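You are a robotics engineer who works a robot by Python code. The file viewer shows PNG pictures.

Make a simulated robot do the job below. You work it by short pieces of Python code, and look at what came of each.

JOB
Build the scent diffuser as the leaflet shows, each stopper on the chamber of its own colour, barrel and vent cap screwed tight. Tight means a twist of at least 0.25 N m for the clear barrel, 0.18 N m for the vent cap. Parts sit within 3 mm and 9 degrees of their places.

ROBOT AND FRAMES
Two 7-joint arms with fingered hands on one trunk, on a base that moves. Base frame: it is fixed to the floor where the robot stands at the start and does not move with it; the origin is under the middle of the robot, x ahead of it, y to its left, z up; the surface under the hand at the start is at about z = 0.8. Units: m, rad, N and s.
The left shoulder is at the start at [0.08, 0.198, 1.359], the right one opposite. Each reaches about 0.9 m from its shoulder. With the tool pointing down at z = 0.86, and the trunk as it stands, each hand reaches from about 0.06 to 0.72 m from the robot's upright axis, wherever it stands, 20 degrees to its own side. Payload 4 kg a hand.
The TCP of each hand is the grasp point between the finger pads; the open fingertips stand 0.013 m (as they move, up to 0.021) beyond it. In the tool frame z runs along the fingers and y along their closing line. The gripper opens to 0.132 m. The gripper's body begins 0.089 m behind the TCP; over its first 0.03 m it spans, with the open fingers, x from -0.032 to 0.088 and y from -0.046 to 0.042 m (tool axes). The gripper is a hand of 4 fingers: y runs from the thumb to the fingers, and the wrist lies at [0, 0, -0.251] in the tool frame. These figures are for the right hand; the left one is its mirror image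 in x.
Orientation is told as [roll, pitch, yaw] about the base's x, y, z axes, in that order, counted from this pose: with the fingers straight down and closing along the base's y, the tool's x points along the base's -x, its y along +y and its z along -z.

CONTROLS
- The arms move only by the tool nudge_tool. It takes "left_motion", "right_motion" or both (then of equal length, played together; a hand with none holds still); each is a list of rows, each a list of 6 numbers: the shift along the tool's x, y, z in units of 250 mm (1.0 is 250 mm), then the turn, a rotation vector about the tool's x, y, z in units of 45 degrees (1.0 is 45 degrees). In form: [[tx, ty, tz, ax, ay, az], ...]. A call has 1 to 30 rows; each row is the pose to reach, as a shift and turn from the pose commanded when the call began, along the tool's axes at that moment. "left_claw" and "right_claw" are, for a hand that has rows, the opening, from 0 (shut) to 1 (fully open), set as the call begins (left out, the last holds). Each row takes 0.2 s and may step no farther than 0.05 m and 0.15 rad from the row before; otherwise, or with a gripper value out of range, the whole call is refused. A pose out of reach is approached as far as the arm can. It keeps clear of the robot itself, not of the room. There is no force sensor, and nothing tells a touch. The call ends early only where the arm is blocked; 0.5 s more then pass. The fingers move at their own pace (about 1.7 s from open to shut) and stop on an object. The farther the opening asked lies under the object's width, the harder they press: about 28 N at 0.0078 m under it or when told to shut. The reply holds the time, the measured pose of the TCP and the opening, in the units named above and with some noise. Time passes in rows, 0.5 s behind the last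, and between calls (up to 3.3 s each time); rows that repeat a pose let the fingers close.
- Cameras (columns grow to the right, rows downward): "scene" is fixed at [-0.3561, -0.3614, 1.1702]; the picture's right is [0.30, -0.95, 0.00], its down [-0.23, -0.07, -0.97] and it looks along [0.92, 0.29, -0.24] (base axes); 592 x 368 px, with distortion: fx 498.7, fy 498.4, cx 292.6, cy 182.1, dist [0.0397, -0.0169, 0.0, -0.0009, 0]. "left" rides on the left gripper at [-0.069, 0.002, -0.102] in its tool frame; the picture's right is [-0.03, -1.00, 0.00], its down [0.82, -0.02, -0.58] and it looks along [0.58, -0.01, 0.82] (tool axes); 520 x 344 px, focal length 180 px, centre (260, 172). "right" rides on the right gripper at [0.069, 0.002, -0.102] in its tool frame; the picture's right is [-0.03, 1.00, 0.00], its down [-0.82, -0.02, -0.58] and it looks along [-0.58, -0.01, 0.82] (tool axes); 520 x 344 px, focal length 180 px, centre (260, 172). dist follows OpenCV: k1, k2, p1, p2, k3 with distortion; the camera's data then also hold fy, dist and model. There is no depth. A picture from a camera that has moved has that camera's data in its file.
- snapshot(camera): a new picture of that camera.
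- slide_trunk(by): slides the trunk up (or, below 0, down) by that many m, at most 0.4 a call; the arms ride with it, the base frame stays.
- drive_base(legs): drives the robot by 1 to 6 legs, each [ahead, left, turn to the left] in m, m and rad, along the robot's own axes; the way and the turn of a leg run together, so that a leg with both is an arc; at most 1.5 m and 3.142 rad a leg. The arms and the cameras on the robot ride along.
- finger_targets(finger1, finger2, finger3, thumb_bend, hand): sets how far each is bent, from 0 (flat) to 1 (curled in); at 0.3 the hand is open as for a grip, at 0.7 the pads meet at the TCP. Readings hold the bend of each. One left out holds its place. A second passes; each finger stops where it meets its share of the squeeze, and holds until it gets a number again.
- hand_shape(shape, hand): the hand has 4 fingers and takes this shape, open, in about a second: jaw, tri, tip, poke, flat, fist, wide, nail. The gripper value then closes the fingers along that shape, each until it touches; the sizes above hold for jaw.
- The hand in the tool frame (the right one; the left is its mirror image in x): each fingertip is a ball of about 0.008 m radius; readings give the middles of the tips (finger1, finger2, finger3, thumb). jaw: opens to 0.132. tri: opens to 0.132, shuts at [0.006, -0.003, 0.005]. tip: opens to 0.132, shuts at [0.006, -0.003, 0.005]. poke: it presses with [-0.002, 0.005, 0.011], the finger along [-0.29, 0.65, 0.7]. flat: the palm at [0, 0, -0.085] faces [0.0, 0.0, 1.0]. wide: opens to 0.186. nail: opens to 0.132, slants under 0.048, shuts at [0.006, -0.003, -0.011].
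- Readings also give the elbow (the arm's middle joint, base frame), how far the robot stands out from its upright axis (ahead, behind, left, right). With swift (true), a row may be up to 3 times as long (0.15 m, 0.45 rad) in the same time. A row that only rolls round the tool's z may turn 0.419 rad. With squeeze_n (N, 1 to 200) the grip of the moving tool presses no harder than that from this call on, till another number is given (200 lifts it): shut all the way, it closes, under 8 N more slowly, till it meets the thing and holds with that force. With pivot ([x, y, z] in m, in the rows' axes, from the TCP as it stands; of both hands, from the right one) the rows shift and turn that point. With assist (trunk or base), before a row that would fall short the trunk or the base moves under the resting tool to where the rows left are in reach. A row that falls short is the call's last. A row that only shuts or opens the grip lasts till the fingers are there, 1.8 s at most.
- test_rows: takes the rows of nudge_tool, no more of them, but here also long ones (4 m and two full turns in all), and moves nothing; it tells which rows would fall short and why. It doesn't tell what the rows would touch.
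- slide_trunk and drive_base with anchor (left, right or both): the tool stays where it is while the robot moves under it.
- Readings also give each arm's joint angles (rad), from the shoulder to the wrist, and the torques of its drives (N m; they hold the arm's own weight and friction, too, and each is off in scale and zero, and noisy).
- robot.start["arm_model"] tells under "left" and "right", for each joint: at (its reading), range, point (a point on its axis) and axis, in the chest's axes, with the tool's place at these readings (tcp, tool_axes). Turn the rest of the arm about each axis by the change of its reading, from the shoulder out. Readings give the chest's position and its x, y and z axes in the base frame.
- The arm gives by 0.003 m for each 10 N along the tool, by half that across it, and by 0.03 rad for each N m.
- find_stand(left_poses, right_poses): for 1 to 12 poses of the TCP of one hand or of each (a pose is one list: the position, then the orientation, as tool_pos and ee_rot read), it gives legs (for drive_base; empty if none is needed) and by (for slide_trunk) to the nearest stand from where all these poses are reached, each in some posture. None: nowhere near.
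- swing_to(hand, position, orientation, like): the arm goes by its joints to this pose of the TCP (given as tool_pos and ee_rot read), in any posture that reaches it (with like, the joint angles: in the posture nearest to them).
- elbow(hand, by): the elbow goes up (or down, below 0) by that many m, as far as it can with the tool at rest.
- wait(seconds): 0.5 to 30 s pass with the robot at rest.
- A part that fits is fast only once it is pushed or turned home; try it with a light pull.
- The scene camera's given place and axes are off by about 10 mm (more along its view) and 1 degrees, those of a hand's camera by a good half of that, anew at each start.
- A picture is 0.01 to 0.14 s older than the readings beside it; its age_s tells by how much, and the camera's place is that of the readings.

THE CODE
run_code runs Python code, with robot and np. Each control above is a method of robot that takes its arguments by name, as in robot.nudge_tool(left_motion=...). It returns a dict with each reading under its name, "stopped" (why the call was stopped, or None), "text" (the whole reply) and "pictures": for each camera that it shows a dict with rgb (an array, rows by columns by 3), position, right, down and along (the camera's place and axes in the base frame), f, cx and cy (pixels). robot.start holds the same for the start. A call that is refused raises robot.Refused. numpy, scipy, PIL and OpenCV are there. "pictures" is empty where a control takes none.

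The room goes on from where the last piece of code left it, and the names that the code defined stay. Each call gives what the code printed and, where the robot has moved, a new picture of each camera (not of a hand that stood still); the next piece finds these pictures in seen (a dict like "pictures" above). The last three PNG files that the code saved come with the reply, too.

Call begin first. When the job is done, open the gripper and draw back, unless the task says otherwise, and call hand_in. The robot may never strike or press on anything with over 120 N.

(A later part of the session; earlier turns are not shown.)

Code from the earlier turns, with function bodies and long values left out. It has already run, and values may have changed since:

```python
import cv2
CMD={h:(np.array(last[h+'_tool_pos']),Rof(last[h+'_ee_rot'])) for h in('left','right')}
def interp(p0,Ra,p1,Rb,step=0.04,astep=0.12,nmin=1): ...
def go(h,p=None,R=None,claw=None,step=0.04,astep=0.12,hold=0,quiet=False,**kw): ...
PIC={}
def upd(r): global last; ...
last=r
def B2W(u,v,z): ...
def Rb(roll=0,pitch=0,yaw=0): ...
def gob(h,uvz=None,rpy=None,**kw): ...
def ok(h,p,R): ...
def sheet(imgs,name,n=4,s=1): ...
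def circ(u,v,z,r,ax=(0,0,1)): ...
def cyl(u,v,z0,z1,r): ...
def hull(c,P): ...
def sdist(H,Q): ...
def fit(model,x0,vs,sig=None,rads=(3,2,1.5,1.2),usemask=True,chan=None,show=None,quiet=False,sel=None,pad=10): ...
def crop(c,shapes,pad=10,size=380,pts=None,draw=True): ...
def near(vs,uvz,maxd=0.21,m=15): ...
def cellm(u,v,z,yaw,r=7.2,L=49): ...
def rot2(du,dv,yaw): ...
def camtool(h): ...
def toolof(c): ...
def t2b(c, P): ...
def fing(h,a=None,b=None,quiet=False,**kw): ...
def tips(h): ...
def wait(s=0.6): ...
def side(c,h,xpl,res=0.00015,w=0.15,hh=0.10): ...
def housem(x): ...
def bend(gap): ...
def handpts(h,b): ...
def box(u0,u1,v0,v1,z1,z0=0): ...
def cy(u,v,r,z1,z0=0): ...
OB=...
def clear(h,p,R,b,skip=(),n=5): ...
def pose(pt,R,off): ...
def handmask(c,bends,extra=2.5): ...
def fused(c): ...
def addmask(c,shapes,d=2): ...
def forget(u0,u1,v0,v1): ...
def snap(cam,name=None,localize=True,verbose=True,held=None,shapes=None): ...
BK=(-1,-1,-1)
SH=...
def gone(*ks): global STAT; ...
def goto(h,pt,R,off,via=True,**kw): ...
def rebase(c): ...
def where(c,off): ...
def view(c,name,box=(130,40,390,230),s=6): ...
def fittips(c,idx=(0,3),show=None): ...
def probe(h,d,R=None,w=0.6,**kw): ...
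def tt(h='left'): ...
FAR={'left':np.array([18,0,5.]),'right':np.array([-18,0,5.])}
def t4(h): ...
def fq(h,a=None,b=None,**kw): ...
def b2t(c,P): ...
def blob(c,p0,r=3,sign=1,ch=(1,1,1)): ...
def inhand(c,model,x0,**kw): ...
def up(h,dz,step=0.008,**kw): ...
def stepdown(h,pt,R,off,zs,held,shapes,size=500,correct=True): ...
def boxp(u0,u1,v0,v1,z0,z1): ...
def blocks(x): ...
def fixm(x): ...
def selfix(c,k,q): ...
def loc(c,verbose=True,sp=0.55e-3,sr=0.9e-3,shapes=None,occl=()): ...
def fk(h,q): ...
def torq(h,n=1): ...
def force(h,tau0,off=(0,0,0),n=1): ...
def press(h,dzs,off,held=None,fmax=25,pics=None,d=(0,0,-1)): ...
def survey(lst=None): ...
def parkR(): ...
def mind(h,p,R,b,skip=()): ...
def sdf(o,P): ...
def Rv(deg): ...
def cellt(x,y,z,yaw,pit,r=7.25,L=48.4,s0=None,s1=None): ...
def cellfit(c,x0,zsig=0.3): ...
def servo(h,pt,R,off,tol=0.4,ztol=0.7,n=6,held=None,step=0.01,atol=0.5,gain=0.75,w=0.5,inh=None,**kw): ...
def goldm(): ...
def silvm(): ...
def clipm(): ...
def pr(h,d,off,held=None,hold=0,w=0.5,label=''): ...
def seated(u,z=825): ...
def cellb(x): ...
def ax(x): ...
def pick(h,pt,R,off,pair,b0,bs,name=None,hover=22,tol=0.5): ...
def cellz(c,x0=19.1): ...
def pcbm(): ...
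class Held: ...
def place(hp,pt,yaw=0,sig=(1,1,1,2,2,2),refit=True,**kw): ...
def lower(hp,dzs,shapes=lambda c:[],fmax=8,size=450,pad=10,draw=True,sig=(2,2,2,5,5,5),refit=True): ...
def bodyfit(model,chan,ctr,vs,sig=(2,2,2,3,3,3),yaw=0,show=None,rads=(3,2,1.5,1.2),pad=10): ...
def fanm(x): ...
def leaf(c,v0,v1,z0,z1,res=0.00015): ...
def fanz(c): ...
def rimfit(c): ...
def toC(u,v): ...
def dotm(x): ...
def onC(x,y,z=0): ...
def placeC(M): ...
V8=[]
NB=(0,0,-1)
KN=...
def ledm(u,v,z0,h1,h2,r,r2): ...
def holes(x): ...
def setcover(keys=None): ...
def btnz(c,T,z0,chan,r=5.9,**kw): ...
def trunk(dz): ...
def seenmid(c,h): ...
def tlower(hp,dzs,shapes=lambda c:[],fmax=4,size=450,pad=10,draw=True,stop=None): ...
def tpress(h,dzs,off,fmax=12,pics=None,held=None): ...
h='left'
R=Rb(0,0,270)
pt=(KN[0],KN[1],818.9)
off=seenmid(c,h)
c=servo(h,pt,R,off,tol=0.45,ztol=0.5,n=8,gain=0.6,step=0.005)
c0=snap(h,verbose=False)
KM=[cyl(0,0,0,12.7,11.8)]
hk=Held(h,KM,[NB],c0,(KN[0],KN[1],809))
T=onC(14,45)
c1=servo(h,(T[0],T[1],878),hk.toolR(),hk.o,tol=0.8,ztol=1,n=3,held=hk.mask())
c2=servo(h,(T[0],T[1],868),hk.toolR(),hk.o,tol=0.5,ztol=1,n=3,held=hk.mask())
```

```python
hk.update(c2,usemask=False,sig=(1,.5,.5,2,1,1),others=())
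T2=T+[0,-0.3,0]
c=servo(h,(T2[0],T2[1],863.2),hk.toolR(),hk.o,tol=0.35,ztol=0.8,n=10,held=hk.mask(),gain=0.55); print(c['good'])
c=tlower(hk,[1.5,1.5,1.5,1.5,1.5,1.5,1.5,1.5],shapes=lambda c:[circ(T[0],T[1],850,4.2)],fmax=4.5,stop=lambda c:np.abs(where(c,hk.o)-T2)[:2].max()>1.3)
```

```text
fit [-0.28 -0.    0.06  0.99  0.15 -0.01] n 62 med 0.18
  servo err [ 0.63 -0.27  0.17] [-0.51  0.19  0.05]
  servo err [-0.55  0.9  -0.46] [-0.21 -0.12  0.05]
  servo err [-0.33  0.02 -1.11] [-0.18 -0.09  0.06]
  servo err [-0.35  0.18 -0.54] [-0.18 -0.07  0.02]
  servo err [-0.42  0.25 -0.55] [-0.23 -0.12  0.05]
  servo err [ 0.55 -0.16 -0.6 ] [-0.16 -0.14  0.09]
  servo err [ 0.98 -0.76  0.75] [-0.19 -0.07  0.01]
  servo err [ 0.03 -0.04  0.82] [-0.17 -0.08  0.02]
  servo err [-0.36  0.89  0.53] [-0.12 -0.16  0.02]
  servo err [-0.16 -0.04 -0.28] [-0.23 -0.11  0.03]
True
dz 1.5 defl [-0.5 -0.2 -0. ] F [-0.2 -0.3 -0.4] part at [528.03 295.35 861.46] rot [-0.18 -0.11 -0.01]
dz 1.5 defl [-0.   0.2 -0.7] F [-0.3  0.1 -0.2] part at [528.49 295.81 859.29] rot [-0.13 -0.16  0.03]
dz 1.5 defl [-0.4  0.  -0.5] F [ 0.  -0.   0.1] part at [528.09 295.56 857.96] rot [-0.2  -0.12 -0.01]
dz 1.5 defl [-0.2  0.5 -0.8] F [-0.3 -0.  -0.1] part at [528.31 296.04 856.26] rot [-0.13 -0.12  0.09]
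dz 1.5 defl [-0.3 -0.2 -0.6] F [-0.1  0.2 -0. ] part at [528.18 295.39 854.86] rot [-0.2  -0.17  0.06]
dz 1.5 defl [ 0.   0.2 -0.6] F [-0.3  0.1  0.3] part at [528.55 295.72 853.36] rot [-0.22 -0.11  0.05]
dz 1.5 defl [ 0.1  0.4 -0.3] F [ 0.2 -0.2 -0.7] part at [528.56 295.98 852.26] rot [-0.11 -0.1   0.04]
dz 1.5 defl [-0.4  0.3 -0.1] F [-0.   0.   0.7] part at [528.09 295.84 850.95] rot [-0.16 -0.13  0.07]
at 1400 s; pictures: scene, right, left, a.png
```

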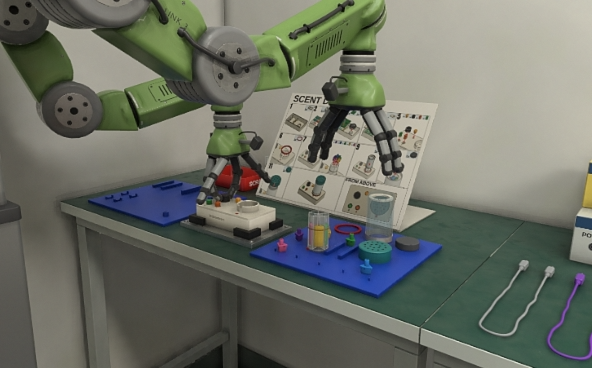

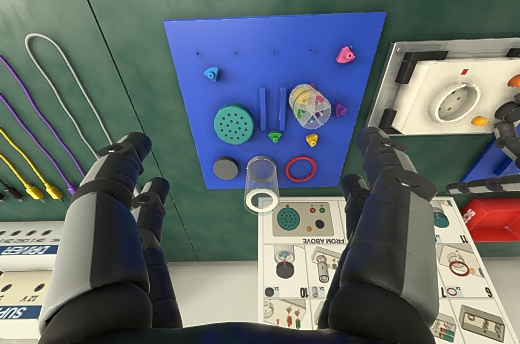

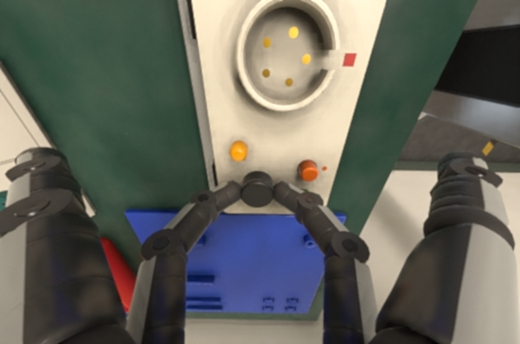

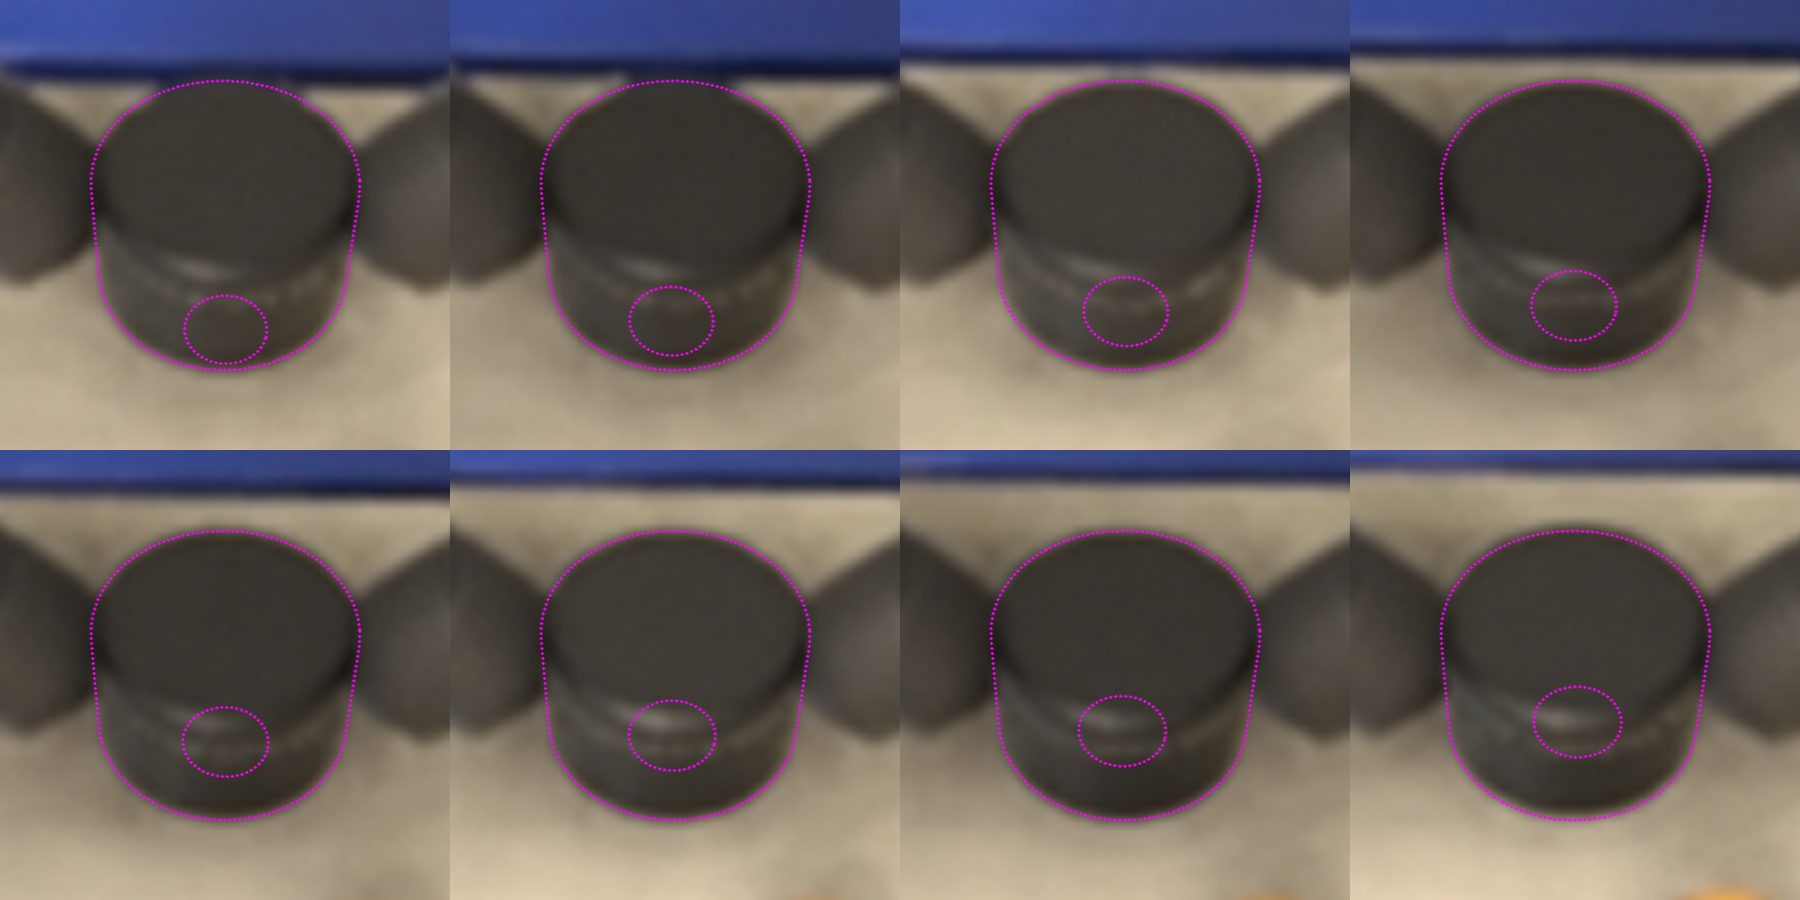

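```python
fq(h,b=0.628); fq(h,b=0.612)
trunk(12); up(h,8,0.004); wait(0.5); c=snap(h)
bodyfit(KM,[BK],(T2[0],T2[1],851.5),[c],sig=(0.5,0.3,2,1,1,1),show='b.png')
for b in (0.64,0.67,0.69,0.708): fq(h,b=b)
c=servo(h,(T2[0],T2[1],878),Rb(0,0,270),FAR[h],tol=0.7,ztol=1,n=4)
c,tot=tpress(h,[2,2,2,2,2,2,2],FAR[h],fmax=13,pics=lambda c:[cyl(T2[0],T2[1],851,863.7,11.8)])
trunk(tot)
```

```text
[0.0, 0.61, 0.62, 0.18] [[-18.5, 107.7, -16.0], [18.4, 22.0, 6.5], [17.7, -21.4, 5.9], [-17.9, -104.2, -12.4]] gaps near 195.9 far 27.4
    [0.0, 0.61, 0.61, 0.17] [[-18.5, 107.7, -16.0], [17.9, 22.5, 5.0], [17.9, -23.6, 5.6], [-18.3, -104.3, -13.7]] gaps near 196.0 far 30.1
loc left pts 0 / 1 edges 569 / 668 shift [-0.   0.7 -0.9] [ 0.6 -0.5  0.7]
fit [528.06 295.76 851.69  -0.03  -0.14   0.02] n 67 med 0.14
    [0.0, 0.64, 0.64, 0.18] [[-18.5, 107.7, -16.0], [18.1, 17.8, 5.5], [17.7, -18.4, 4.1], [-17.6, -103.1, -12.5]] gaps near 194.8 far 20.2
    [0.0, 0.67, 0.67, 0.16] [[-18.5, 107.7, -16.0], [18.2, 13.4, 6.1], [17.7, -13.1, 5.5], [-17.7, -104.2, -12.9]] gaps near 195.9 far 10.5
    [0.0, 0.69, 0.69, 0.2] [[-18.5, 107.7, -16.0], [18.1, 9.4, 5.8], [17.9, -10.7, 4.8], [-18.3, -104.7, -13.3]] gaps near 196.4 far 4.1
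    [0.0, 0.7, 0.7, 0.2] [[-18.5, 107.7, -16.0], [17.5, 8.0, 5.3], [17.8, -8.4, 5.5], [-18.3, -104.7, -13.3]] gaps near 196.4 far 0.4
  servo err [-0.27 -0.97 -0.24] [0.01 0.15 0.13]
  servo err [-0.54  0.25  0.22] [-0.    0.15  0.14]
dz 2 pt [527.7 295.8 876. ] defl [-0.6  0.1 -0.1] F [-1.  0.  0.] tips [[108.0, -16.0], [8.0, 5.0], [-8.0, 6.0], [-105.0, -13.0]]
dz 4 pt [527.5 295.8 874.7] defl [-0.7  0.1  0.6] F [-1.  0.  2.] tips [[108.0, -16.0], [8.0, 4.0], [-8.0, 6.0], [-105.0, -13.0]]
dz 6 pt [528.  295.6 874.7] defl [-0.3 -0.1  2.6] F [-2. -0.  6.] tips [[108.0, -16.0], [8.0, 6.0], [-8.0, 6.0], [-105.0, -13.0]]
dz 8 pt [528.4 295.5 874.6] defl [ 0.2 -0.2  4.5] F [-3.  0. 10.] tips [[108.0, -16.0], [8.0, 6.0], [-8.0, 6.0], [-105.0, -13.0]]
dz 10 pt [528.5 295.5 874.4] defl [ 0.2 -0.3  6.2] F [-2.  0. 13.] tips [[108.0, -16.0], [8.0, 6.0], [-8.0, 6.0], [-105.0, -13.0]]
at 1417 s; pictures: scene, right, left, b.png, a.png
```

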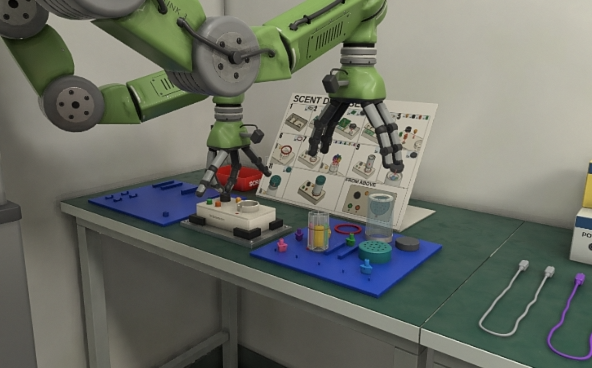

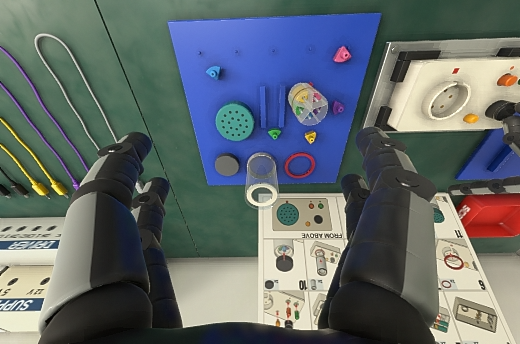

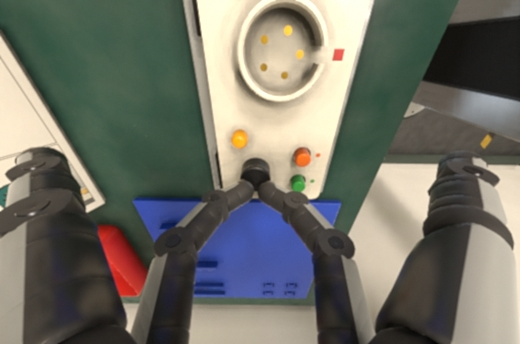

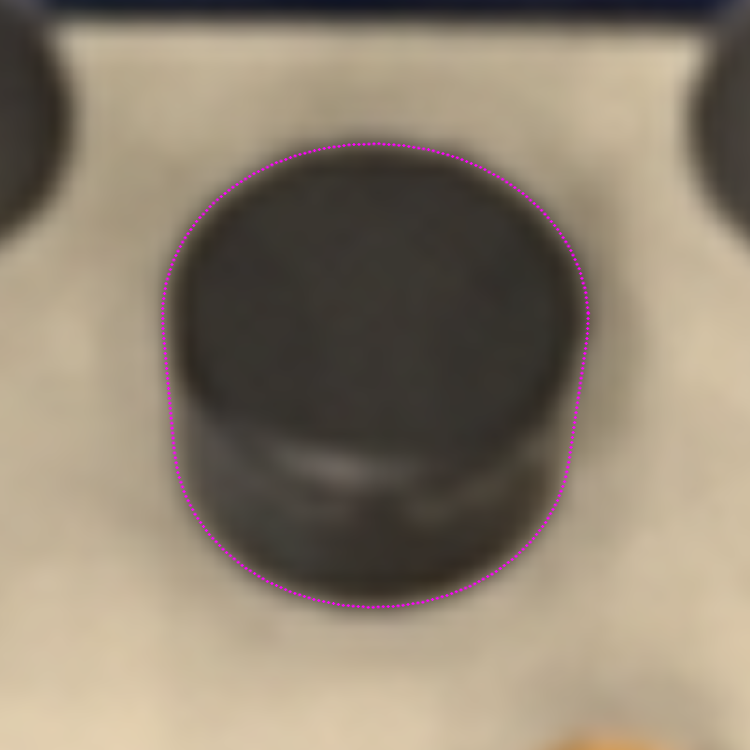

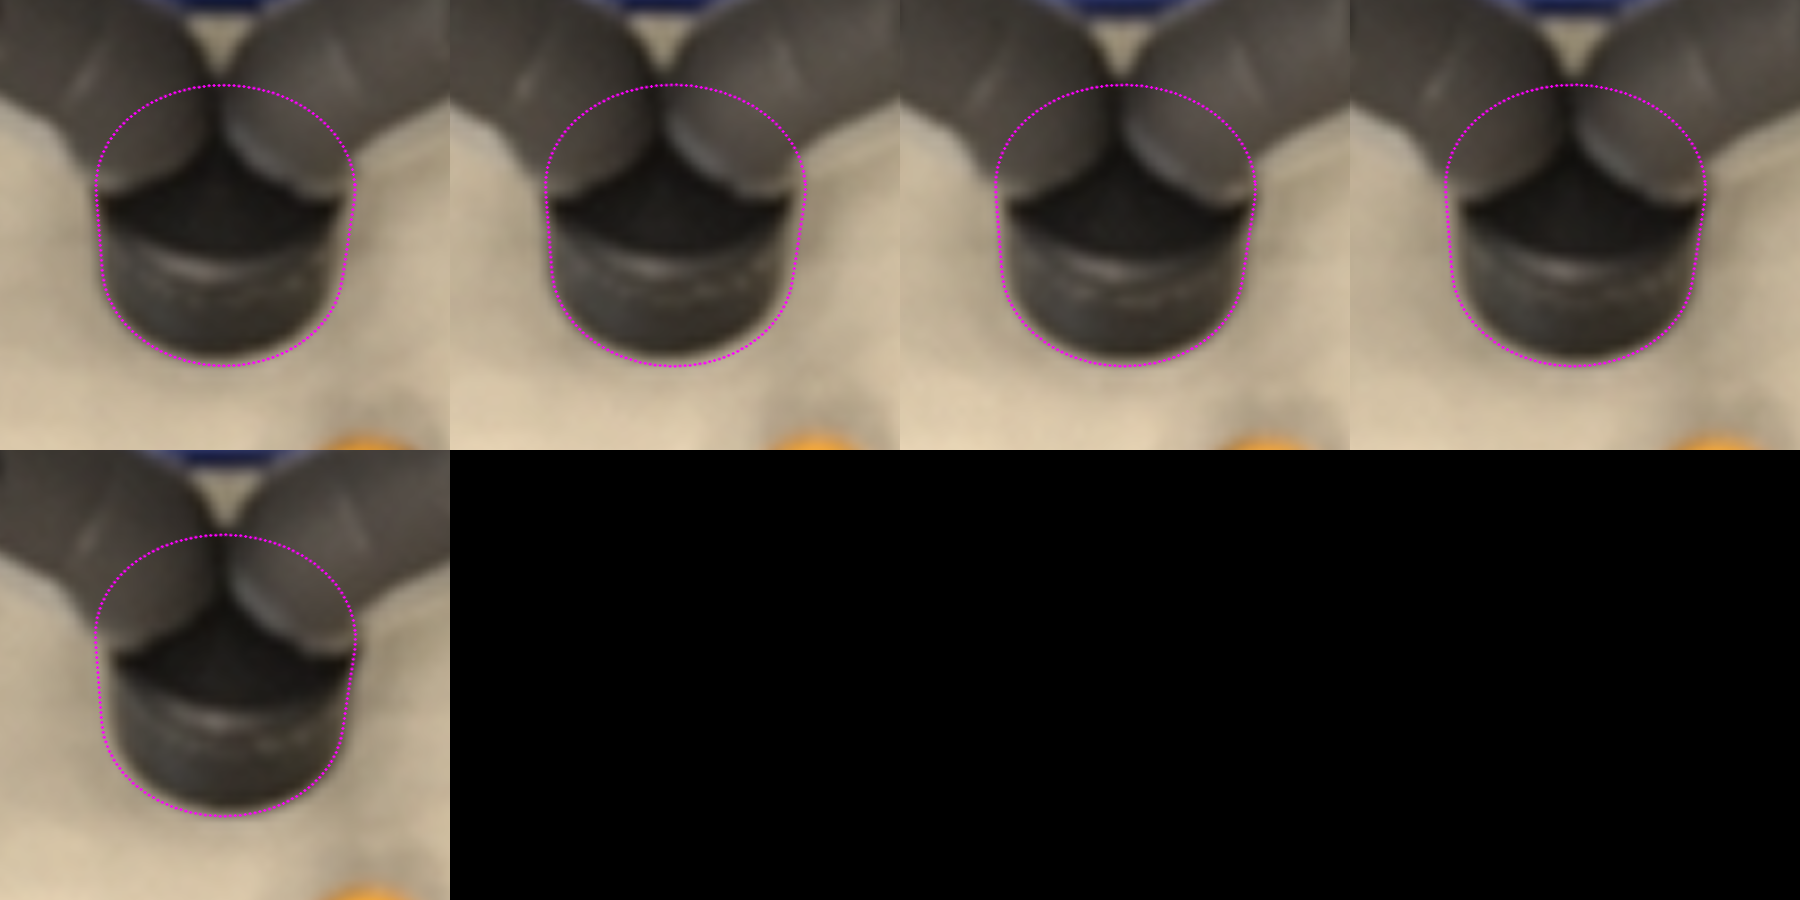

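```python
up(h,45,0.015); OB['knobb']=cy(T2[0],T2[1],12,865); OB.pop('shaft',None)
gob('left',(0.53,0.50,0.95),(0,0,225),quiet=True); gob('left',(0.52,0.52,0.96),(0,0,180),quiet=True); fing('left',0.3,0.3,quiet=True)
h='right'; fing(h,0.0,0.0,quiet=True); wait(1.5); t4(h)
VM=[]
lst=[((0.52,0.04,0.93),(0,0,0)),((0.57,0.05,0.93),(0,0,0)),((0.48,0.06,0.89),(0,0,0)),((0.46,0.04,0.87),(0,-25,0)),((0.48,-0.06,0.89),(0,0,0)),((0.54,-0.06,0.90),(0,0,0)),((0.60,-0.04,0.95),(0,0,0)),((0.66,-0.03,0.955),(0,10,0)),((0.66,0.06,0.94),(0,10,0))]
for p,r_ in lst: print(p,r_,mind(h,B2W(*p),Rb(*r_),[0,0,0,0]))
```

```text
[0.0, 0.0, 0.01, 0.01] [[17.5, 104.7, -15.9], [-17.9, 103.2, -12.8], [-17.7, -102.7, -13.7], [18.7, -98.1, -10.6]] gaps near 186.9 far 189.9
(0.52, 0.04, 0.93) (0, 0, 0) (72.7, 'barrel', 'f3d')
(0.57, 0.05, 0.93) (0, 0, 0) (29.9, 'barrel', 'f3d')
(0.48, 0.06, 0.89) (0, 0, 0) (42.5, 'collar', 'f2d')
(0.46, 0.04, 0.87) (0, -25, 0) (41.2, 'cov', 'f2d')
(0.48, -0.06, 0.89) (0, 0, 0) (10.0, 'cart', 'f2d')
(0.54, -0.06, 0.9) (0, 0, 0) (20.0, 'cart', 'f1d')
(0.6, -0.04, 0.95) (0, 0, 0) (72.8, 'barrel', 'f2d')
(0.66, -0.03, 0.955) (0, 10, 0) (84.2, 'barrel', 'f1d')
(0.66, 0.06, 0.94) (0, 10, 0) (30.3, 'barrel', 'f3d')
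at 1427 s; pictures: scene, right, left
```

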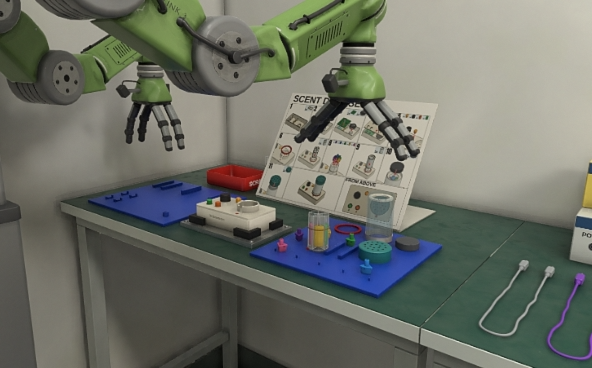

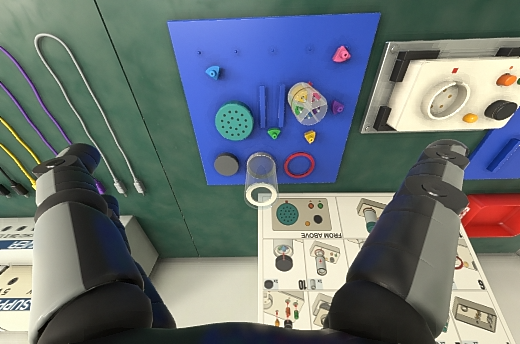

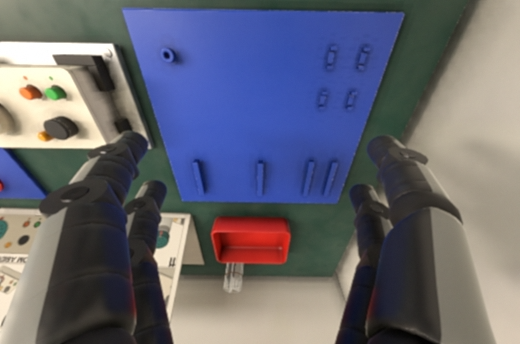

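```python
def pathclear(h,p,R,b,p0=None,R0=None,skip=()):
    p0=CMD[h][0] if p0 is None else p0; R0=CMD[h][1] if R0 is None else R0
    return min(mind(h,a,r,b,skip) for a,r in interp(p0,R0,p,R,0.006,0.06))
def curb(h):
    b=list(last[h+'_bend']); b[3]=b[0]; return b
def sgo(h,p,R,margin=8,b=None,skip=(),step=0.03,**kw):
    b=curb(h) if b is None else b; p0,R0=CMD[h]
    m=mind(h,p,R,b,skip)
    if m[0]<margin: print('goal too tight',m); return None
    for dz in (0,0.02,0.04,0.06,0.08,0.1,0.13):
        zz=max(p0[2],p[2])+dz
        W=[(p,R)] if dz==0 else [(np.r_[p0[:2],zz],R0),(np.r_[p[:2],zz],R),(p,R)]
        a,r=p0,R0; good=True; m0=min(margin,mind(h,p0,R0,b,skip)[0]-0.5)
        for q,S_ in W:
            if pathclear(h,q,S_,b,a,r,skip)[0]<m0: good=False;break
            a,r=q,S_
        if good: break
    if not good: print('no path'); return None
    for q,S_ in W:
        if not ok(h,q,S_): return None
        r=go(h,q,S_,step=step,quiet=True,**kw)
        if r.get('stopped'): return None
    return r
def sviews(h,lst,store,margin=10,**kw):
    for uvz,rpy in lst:
        if sgo(h,B2W(*uvz),Rb(*rpy),margin) is None: print('skip',uvz,rpy); continue
        wait(0.6); store.append(snap(h,**kw))
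lst=[((0.54,0.04,0.92),(0,0,0)),((0.585,0.045,0.90),(0,0,0)),((0.575,0.04,0.86),(0,0,0)),((0.53,0.045,0.86),(0,0,0)),((0.49,0.05,0.85),(0,0,0)),((0.50,0.04,0.85),(0,-30,0)),((0.51,0.04,0.85),(0,-50,0)),((0.49,-0.075,0.87),(0,0,0)),((0.545,-0.075,0.89),(0,0,0)),((0.60,-0.04,0.89),(0,0,0)),((0.655,-0.03,0.90),(0,0,0)),((0.68,-0.03,0.93),(0,10,0)),((0.67,0.045,0.93),(0,10,0))]
sviews(h,lst,VM,verbose=True)
sheet([cv2.resize(c['rgb'][::-1,::-1][90:,80:440],None,fx=1.35,fy=1.35,interpolation=cv2.INTER_CUBIC) for c in VM],'a.png',4)
```

```text
loc right pts 129 / 159 edges 201 / 253 shift [-0.1  0.4 -0.2] [-0.6  0.2 -0.3]
goal too tight (5.4, 'barrel', 'f3d')
skip (0.585, 0.045, 0.9) (0, 0, 0)
goal too tight (5.1, 'barrel', 'f3p')
skip (0.575, 0.04, 0.86) (0, 0, 0)
loc right pts 51 / 70 edges 303 / 424 shift [ 0.6  0.1 -0.5] [-0.8 -0.5 -0.6]
loc right pts 39 / 50 edges 240 / 347 shift [ 0.1  0.5 -0.4] [-0.7 -0.4 -0.8]
loc right pts 271 / 311 edges 192 / 234 shift [ 0.5 -0.2 -0.5] [-1.8  1.2 -0.4]
loc right pts 157 / 185 edges 92 / 185 shift [0.2 0.3 0.2] [ 0.6  0.  -0.1]
goal too tight (-10.0, 'cart', 'f2d')
skip (0.49, -0.075, 0.87) (0, 0, 0)
loc right pts 37 / 44 edges 0 / 0 shift [-0.2  0.9 -0.3] [0.1 0.5 0.2]
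loc right pts 65 / 82 edges 0 / 0 shift [-0.1  0.9 -0.3] [-0.  -0.6  0.7]
loc right pts 26 / 48 edges 9 / 14 shift [-0.3 -0.2  0. ] [ 0.2 -0.1 -0.2]
loc right pts 45 / 66 edges 0 / 0 shift [-0.3 -0.2 -0.7] [ 0.3 -0.   0.5]
loc right pts 77 / 97 edges 71 / 77 shift [-0.4 -0.3 -0. ] [ 0.4 -0.2  1.4]
at 1448 s; pictures: scene, right, a.png
```

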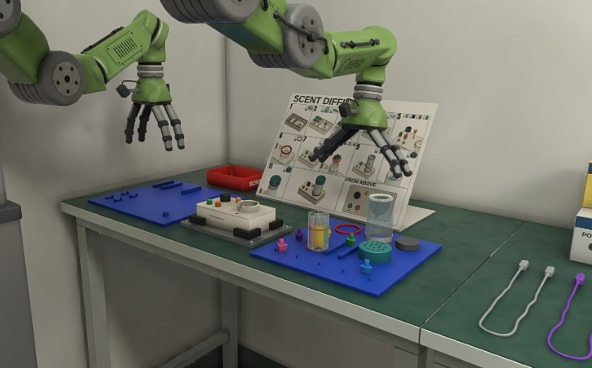

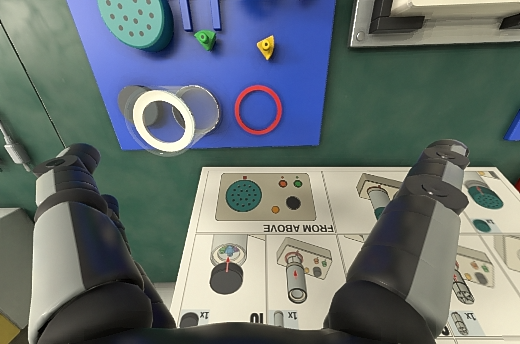

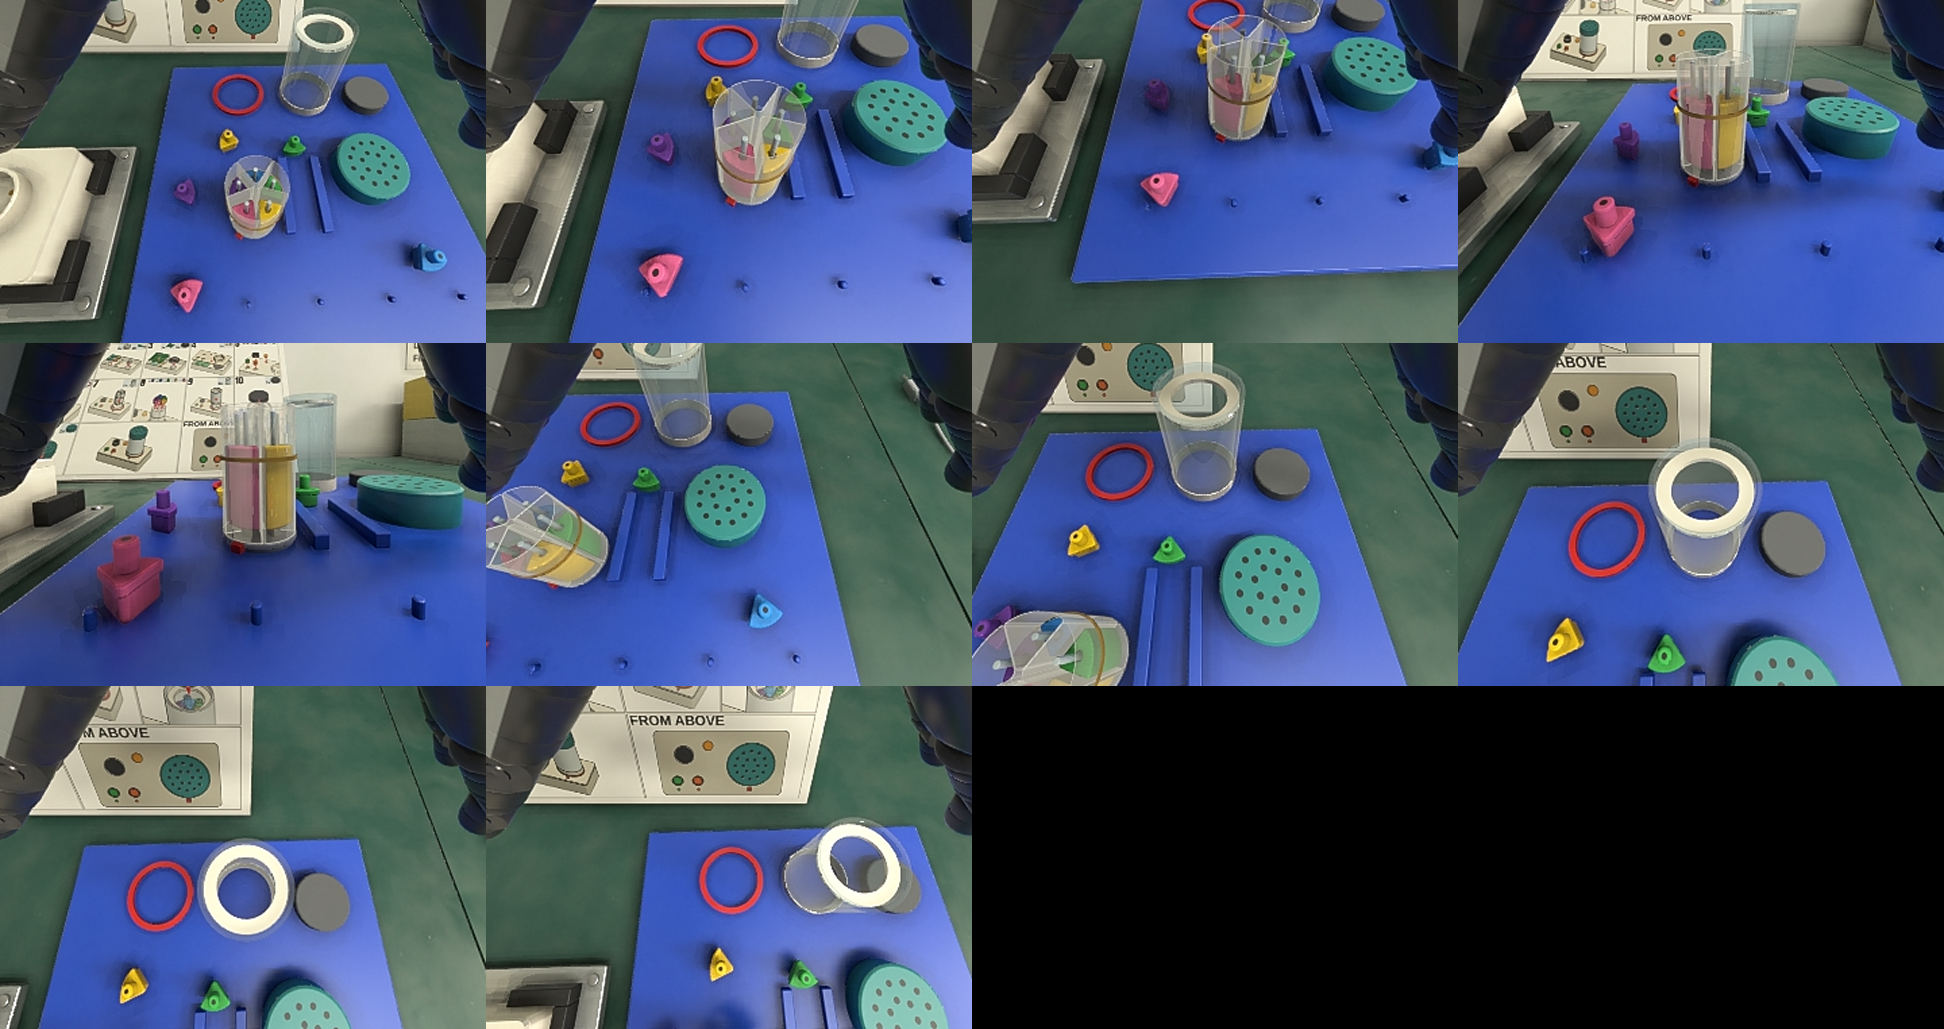

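```python
RD=(1,0,-0.3)
def torus(u,v,z,Rm,r): return np.vstack([circ(u,v,z+r*np.sin(a),Rm+r*np.cos(a)) for a in np.radians([-60,-30,0,30,60,90])])
vs=near(VM,(641,45,812),0.24); print(len(vs))
RG=fit(lambda x:[cyl(x[0],x[1],809.3,x[2],x[3])],[641,45,813,29],vs,sig=[3,3,2,3],chan=(1,0,0),rads=(5,3,2,1.2))
RG=fit(lambda x:[cyl(x[0],x[1],809.3,x[2],x[3]),circ(x[0],x[1],x[5],x[4])],[*RG,23.5,811],vs,sig=[3,3,2,3,2,2],chan=[(1,0,0),(-1,0,0)],show='a.png',pad=6)
PD=fit(lambda x:[cyl(x[0],x[1],809,x[2],x[3])],[633,-93,821,24],near(VM,(633,-93,815),0.26),sig=[3,3,3,3],chan=(1,0.5,-1),rads=(5,3,2,1.2))
CP=fit(lambda x:[cyl(x[0],x[1],809,x[2],x[3])],[548,-71,830,31],near(VM,(548,-71,820),0.26),sig=[3,3,5,3],chan=(0,1,-0.7),rads=(6,4,3,2,1.2))
sheet([crop(c,[cyl(515,36,809,882,21)],size=640,pad=6,draw=False) for c in VM[:6]],'b.png',3)
sheet([crop(c,[cyl(463,85,809,832,12)],size=450,pad=5,draw=False) for c in VM[1:5]]+[crop(c,[cyl(532,92,809,832,12)],size=450,pad=5,draw=False) for c in VM[1:5]],'c.png',4)
```

```text
4
fit [643.61  45.92 812.55  28.52] n 365 med 0.22
fit [643.45  45.76 812.77  28.53  23.63 812.29] n 677 med 0.17
fit [634.3  -94.18 821.27  22.41] n 316 med 0.2
fit [548.99 -68.33 829.57  29.63] n 758 med 0.25
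at 1448 s; pictures: a.png, b.png, c.png
```

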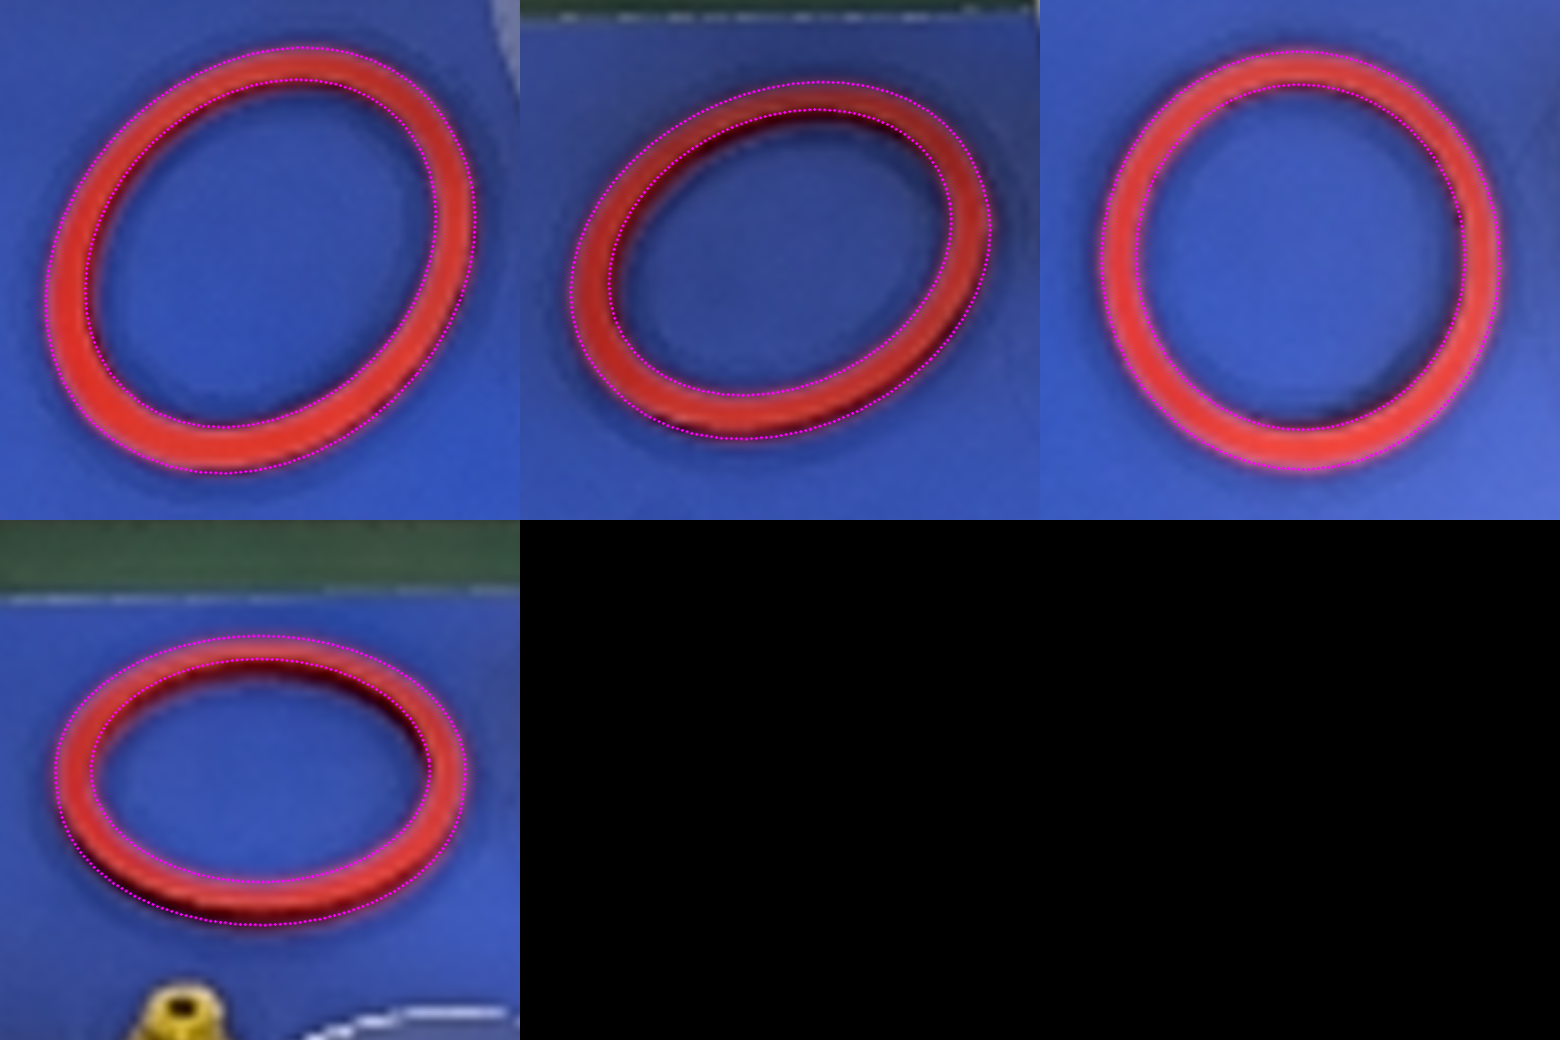

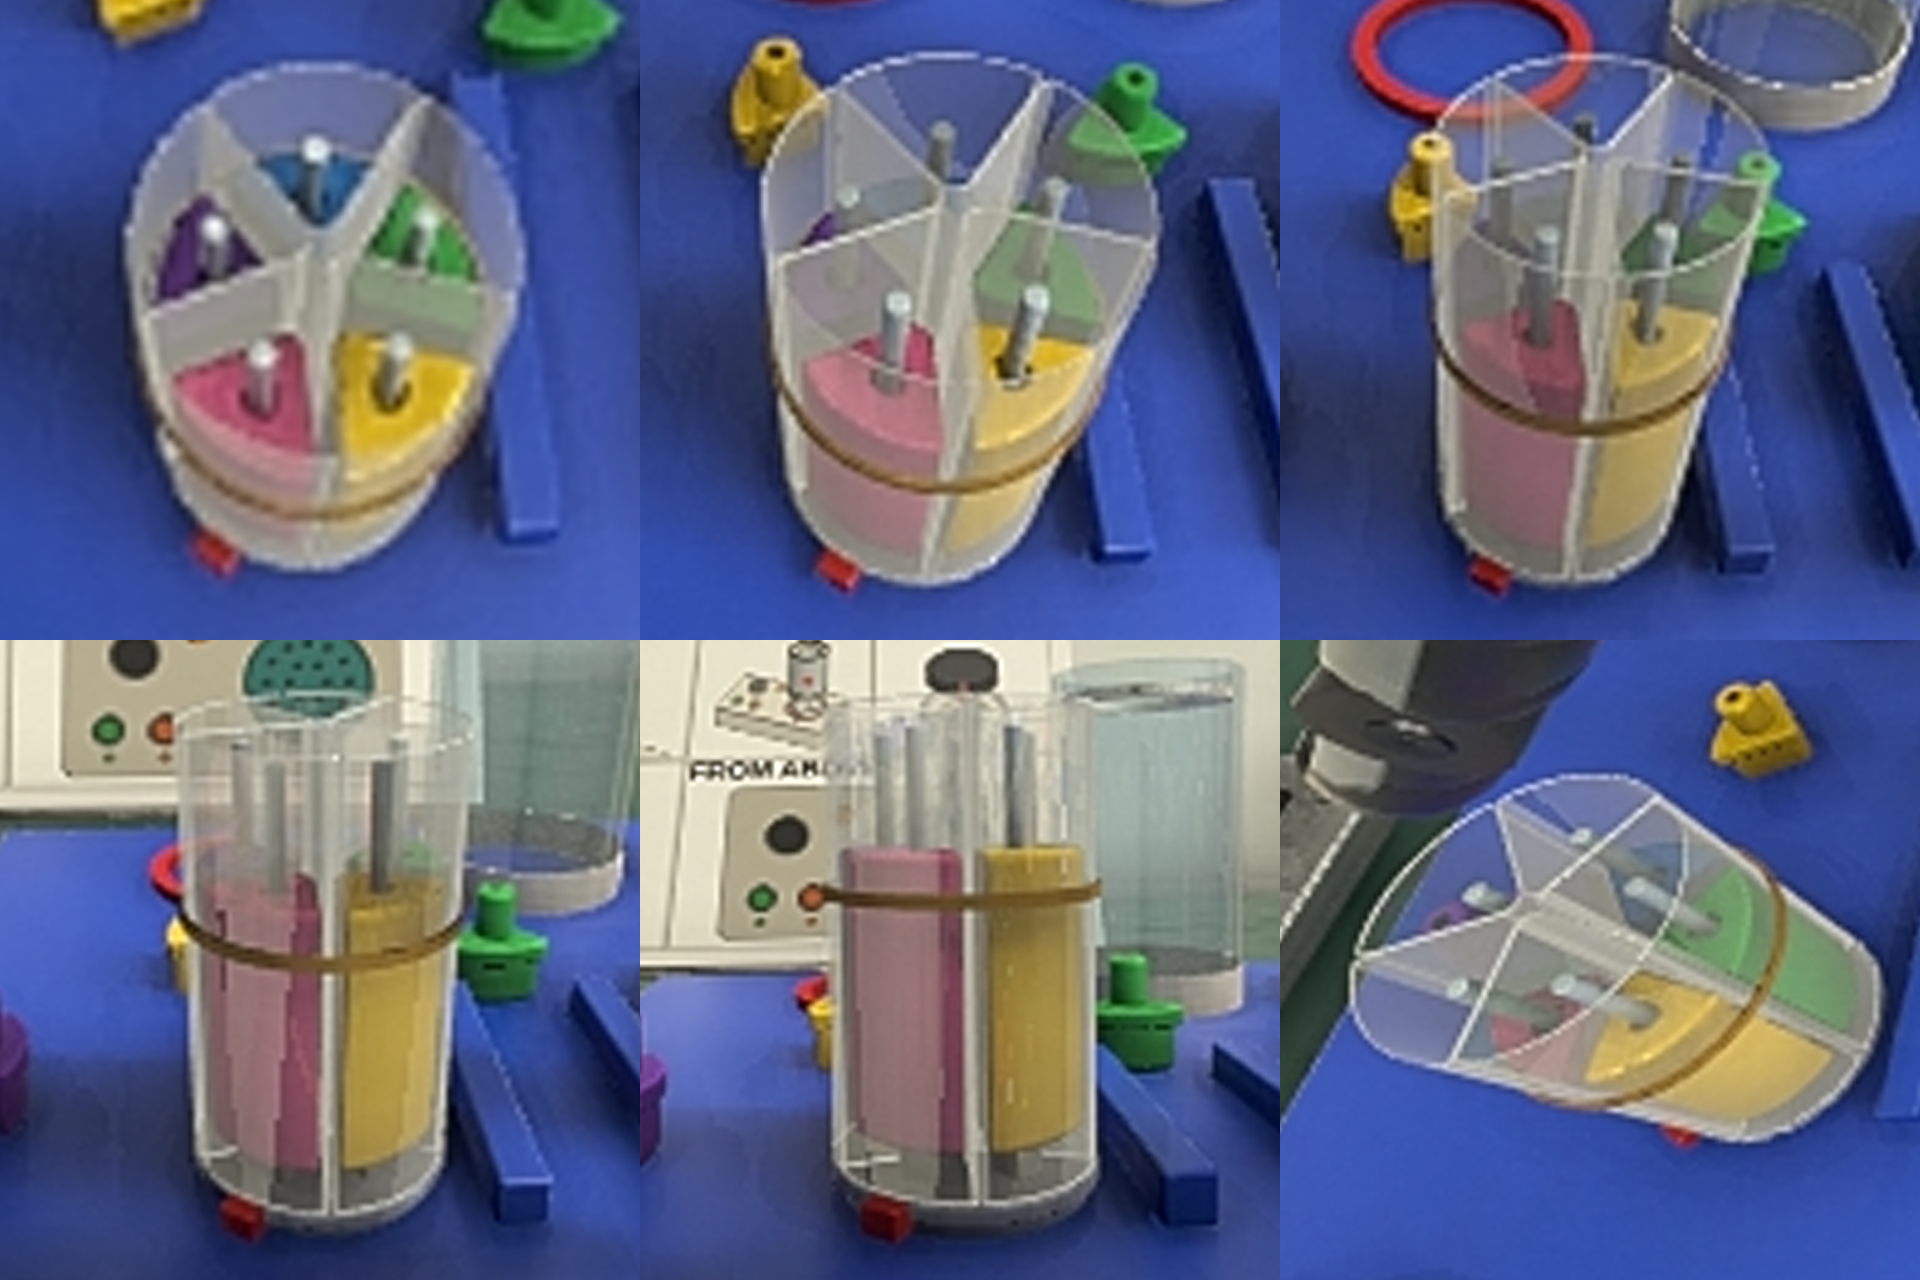

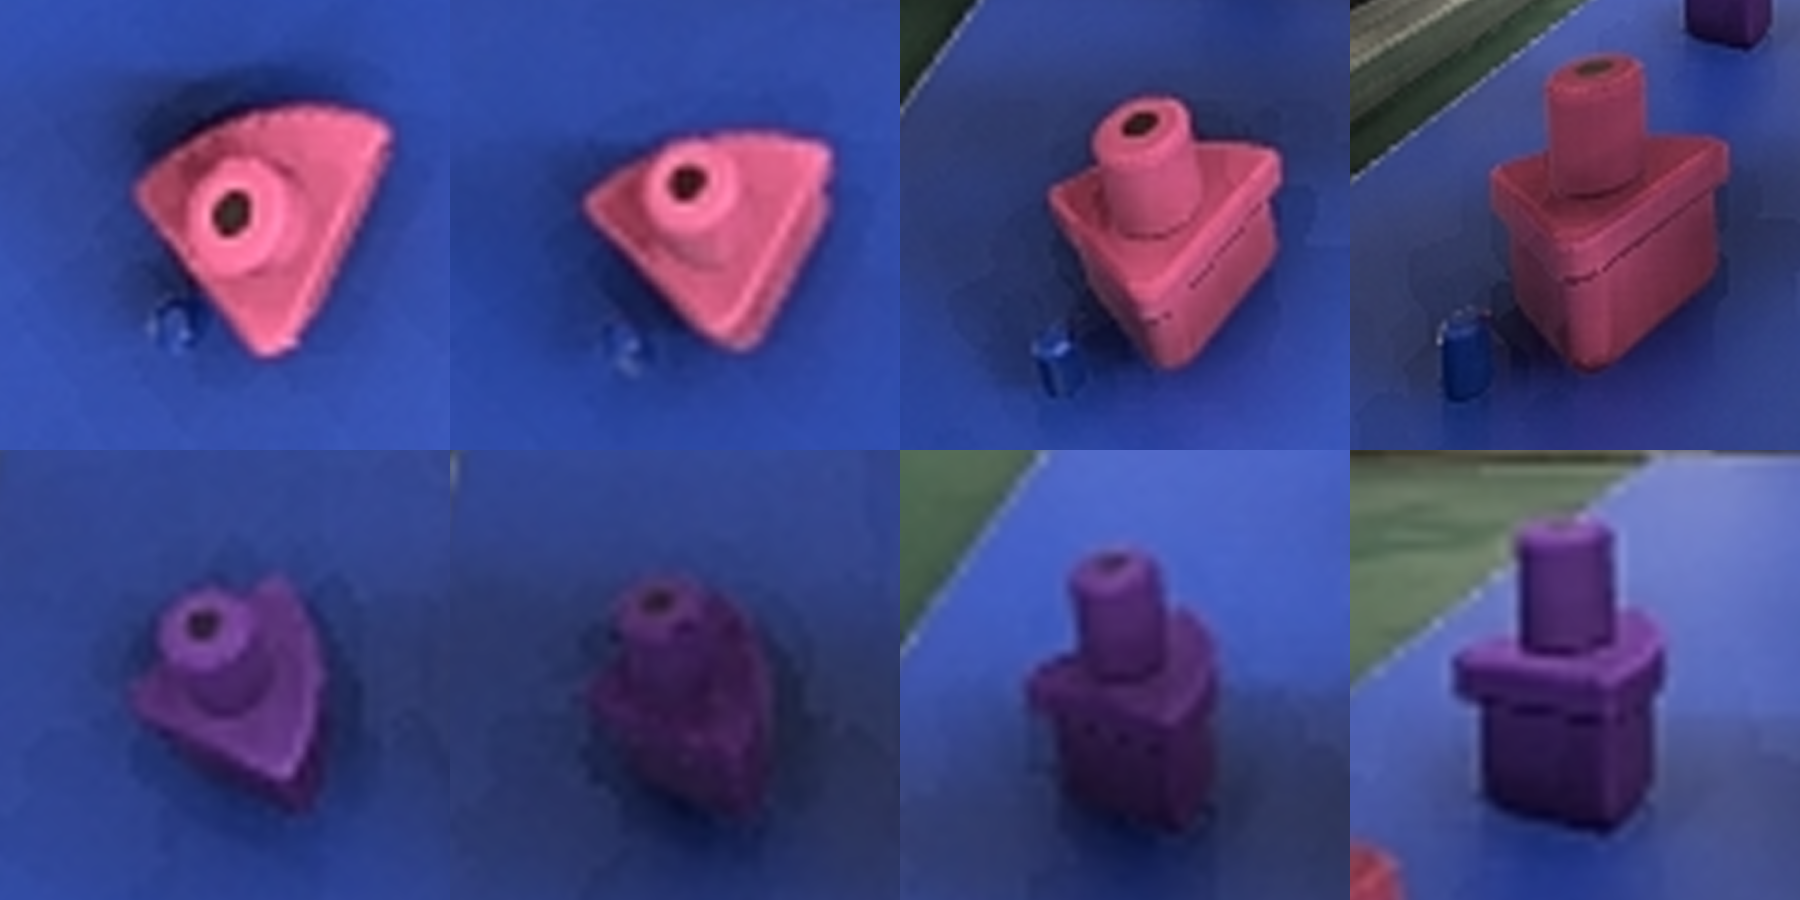

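```python
OB['pad']=cy(PD[0],PD[1],23,822); OB['cap']=cy(CP[0],CP[1],30.5,831)
sgo(h,B2W(0.56,0.12,0.95),Rb(0,0,0))
r=upd(robot.hand_shape(shape='nail',hand=h)); wait(1); t4(h)
ims=[]
for w in (40,25,15,5):
    go(h,claw=w/132,hold=1,quiet=True); wait(0.5); t4(h); print(last[h+'_grip_width'])
    c=snap(h,verbose=False); ims.append(cv2.resize(c['rgb'][120:260,170:350][::-1,::-1],None,fx=5,fy=5,interpolation=cv2.INTER_CUBIC))
s=snap('scene')
sheet(ims,'a.png',2)
```

```text
[0.3, 0.3, 0.3, 0.3] [[18.0, 74.1, 5.4], [-18.0, 74.5, 5.6], [-17.3, -74.4, 4.9], [18.4, -74.1, 4.0]] gaps near 132.2 far 132.9
    [0.62, 0.62, 0.62, 0.47] [[18.0, 27.5, -11.0], [-17.5, 28.6, -10.9], [-17.6, -28.2, -10.4], [18.4, -27.9, -11.1]] gaps near 39.4 far 40.8
0.039
    [0.68, 0.68, 0.68, 0.52] [[18.1, 20.0, -11.3], [-17.8, 20.7, -10.2], [-17.9, -20.4, -11.1], [18.1, -20.2, -11.2]] gaps near 24.2 far 25.1
0.0244
    [0.71, 0.71, 0.71, 0.55] [[18.1, 14.7, -11.7], [-18.2, 16.2, -10.3], [-18.2, -15.4, -11.3], [18.3, -15.9, -10.9]] gaps near 14.6 far 15.6
0.0147
    [0.73, 0.73, 0.73, 0.59] [[17.8, 10.8, -11.5], [-18.1, 10.6, -10.8], [-18.3, -10.6, -11.7], [17.9, -10.2, -11.1]] gaps near 5.0 far 5.2
0.0049
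at 1460 s; pictures: scene, right, a.png
```

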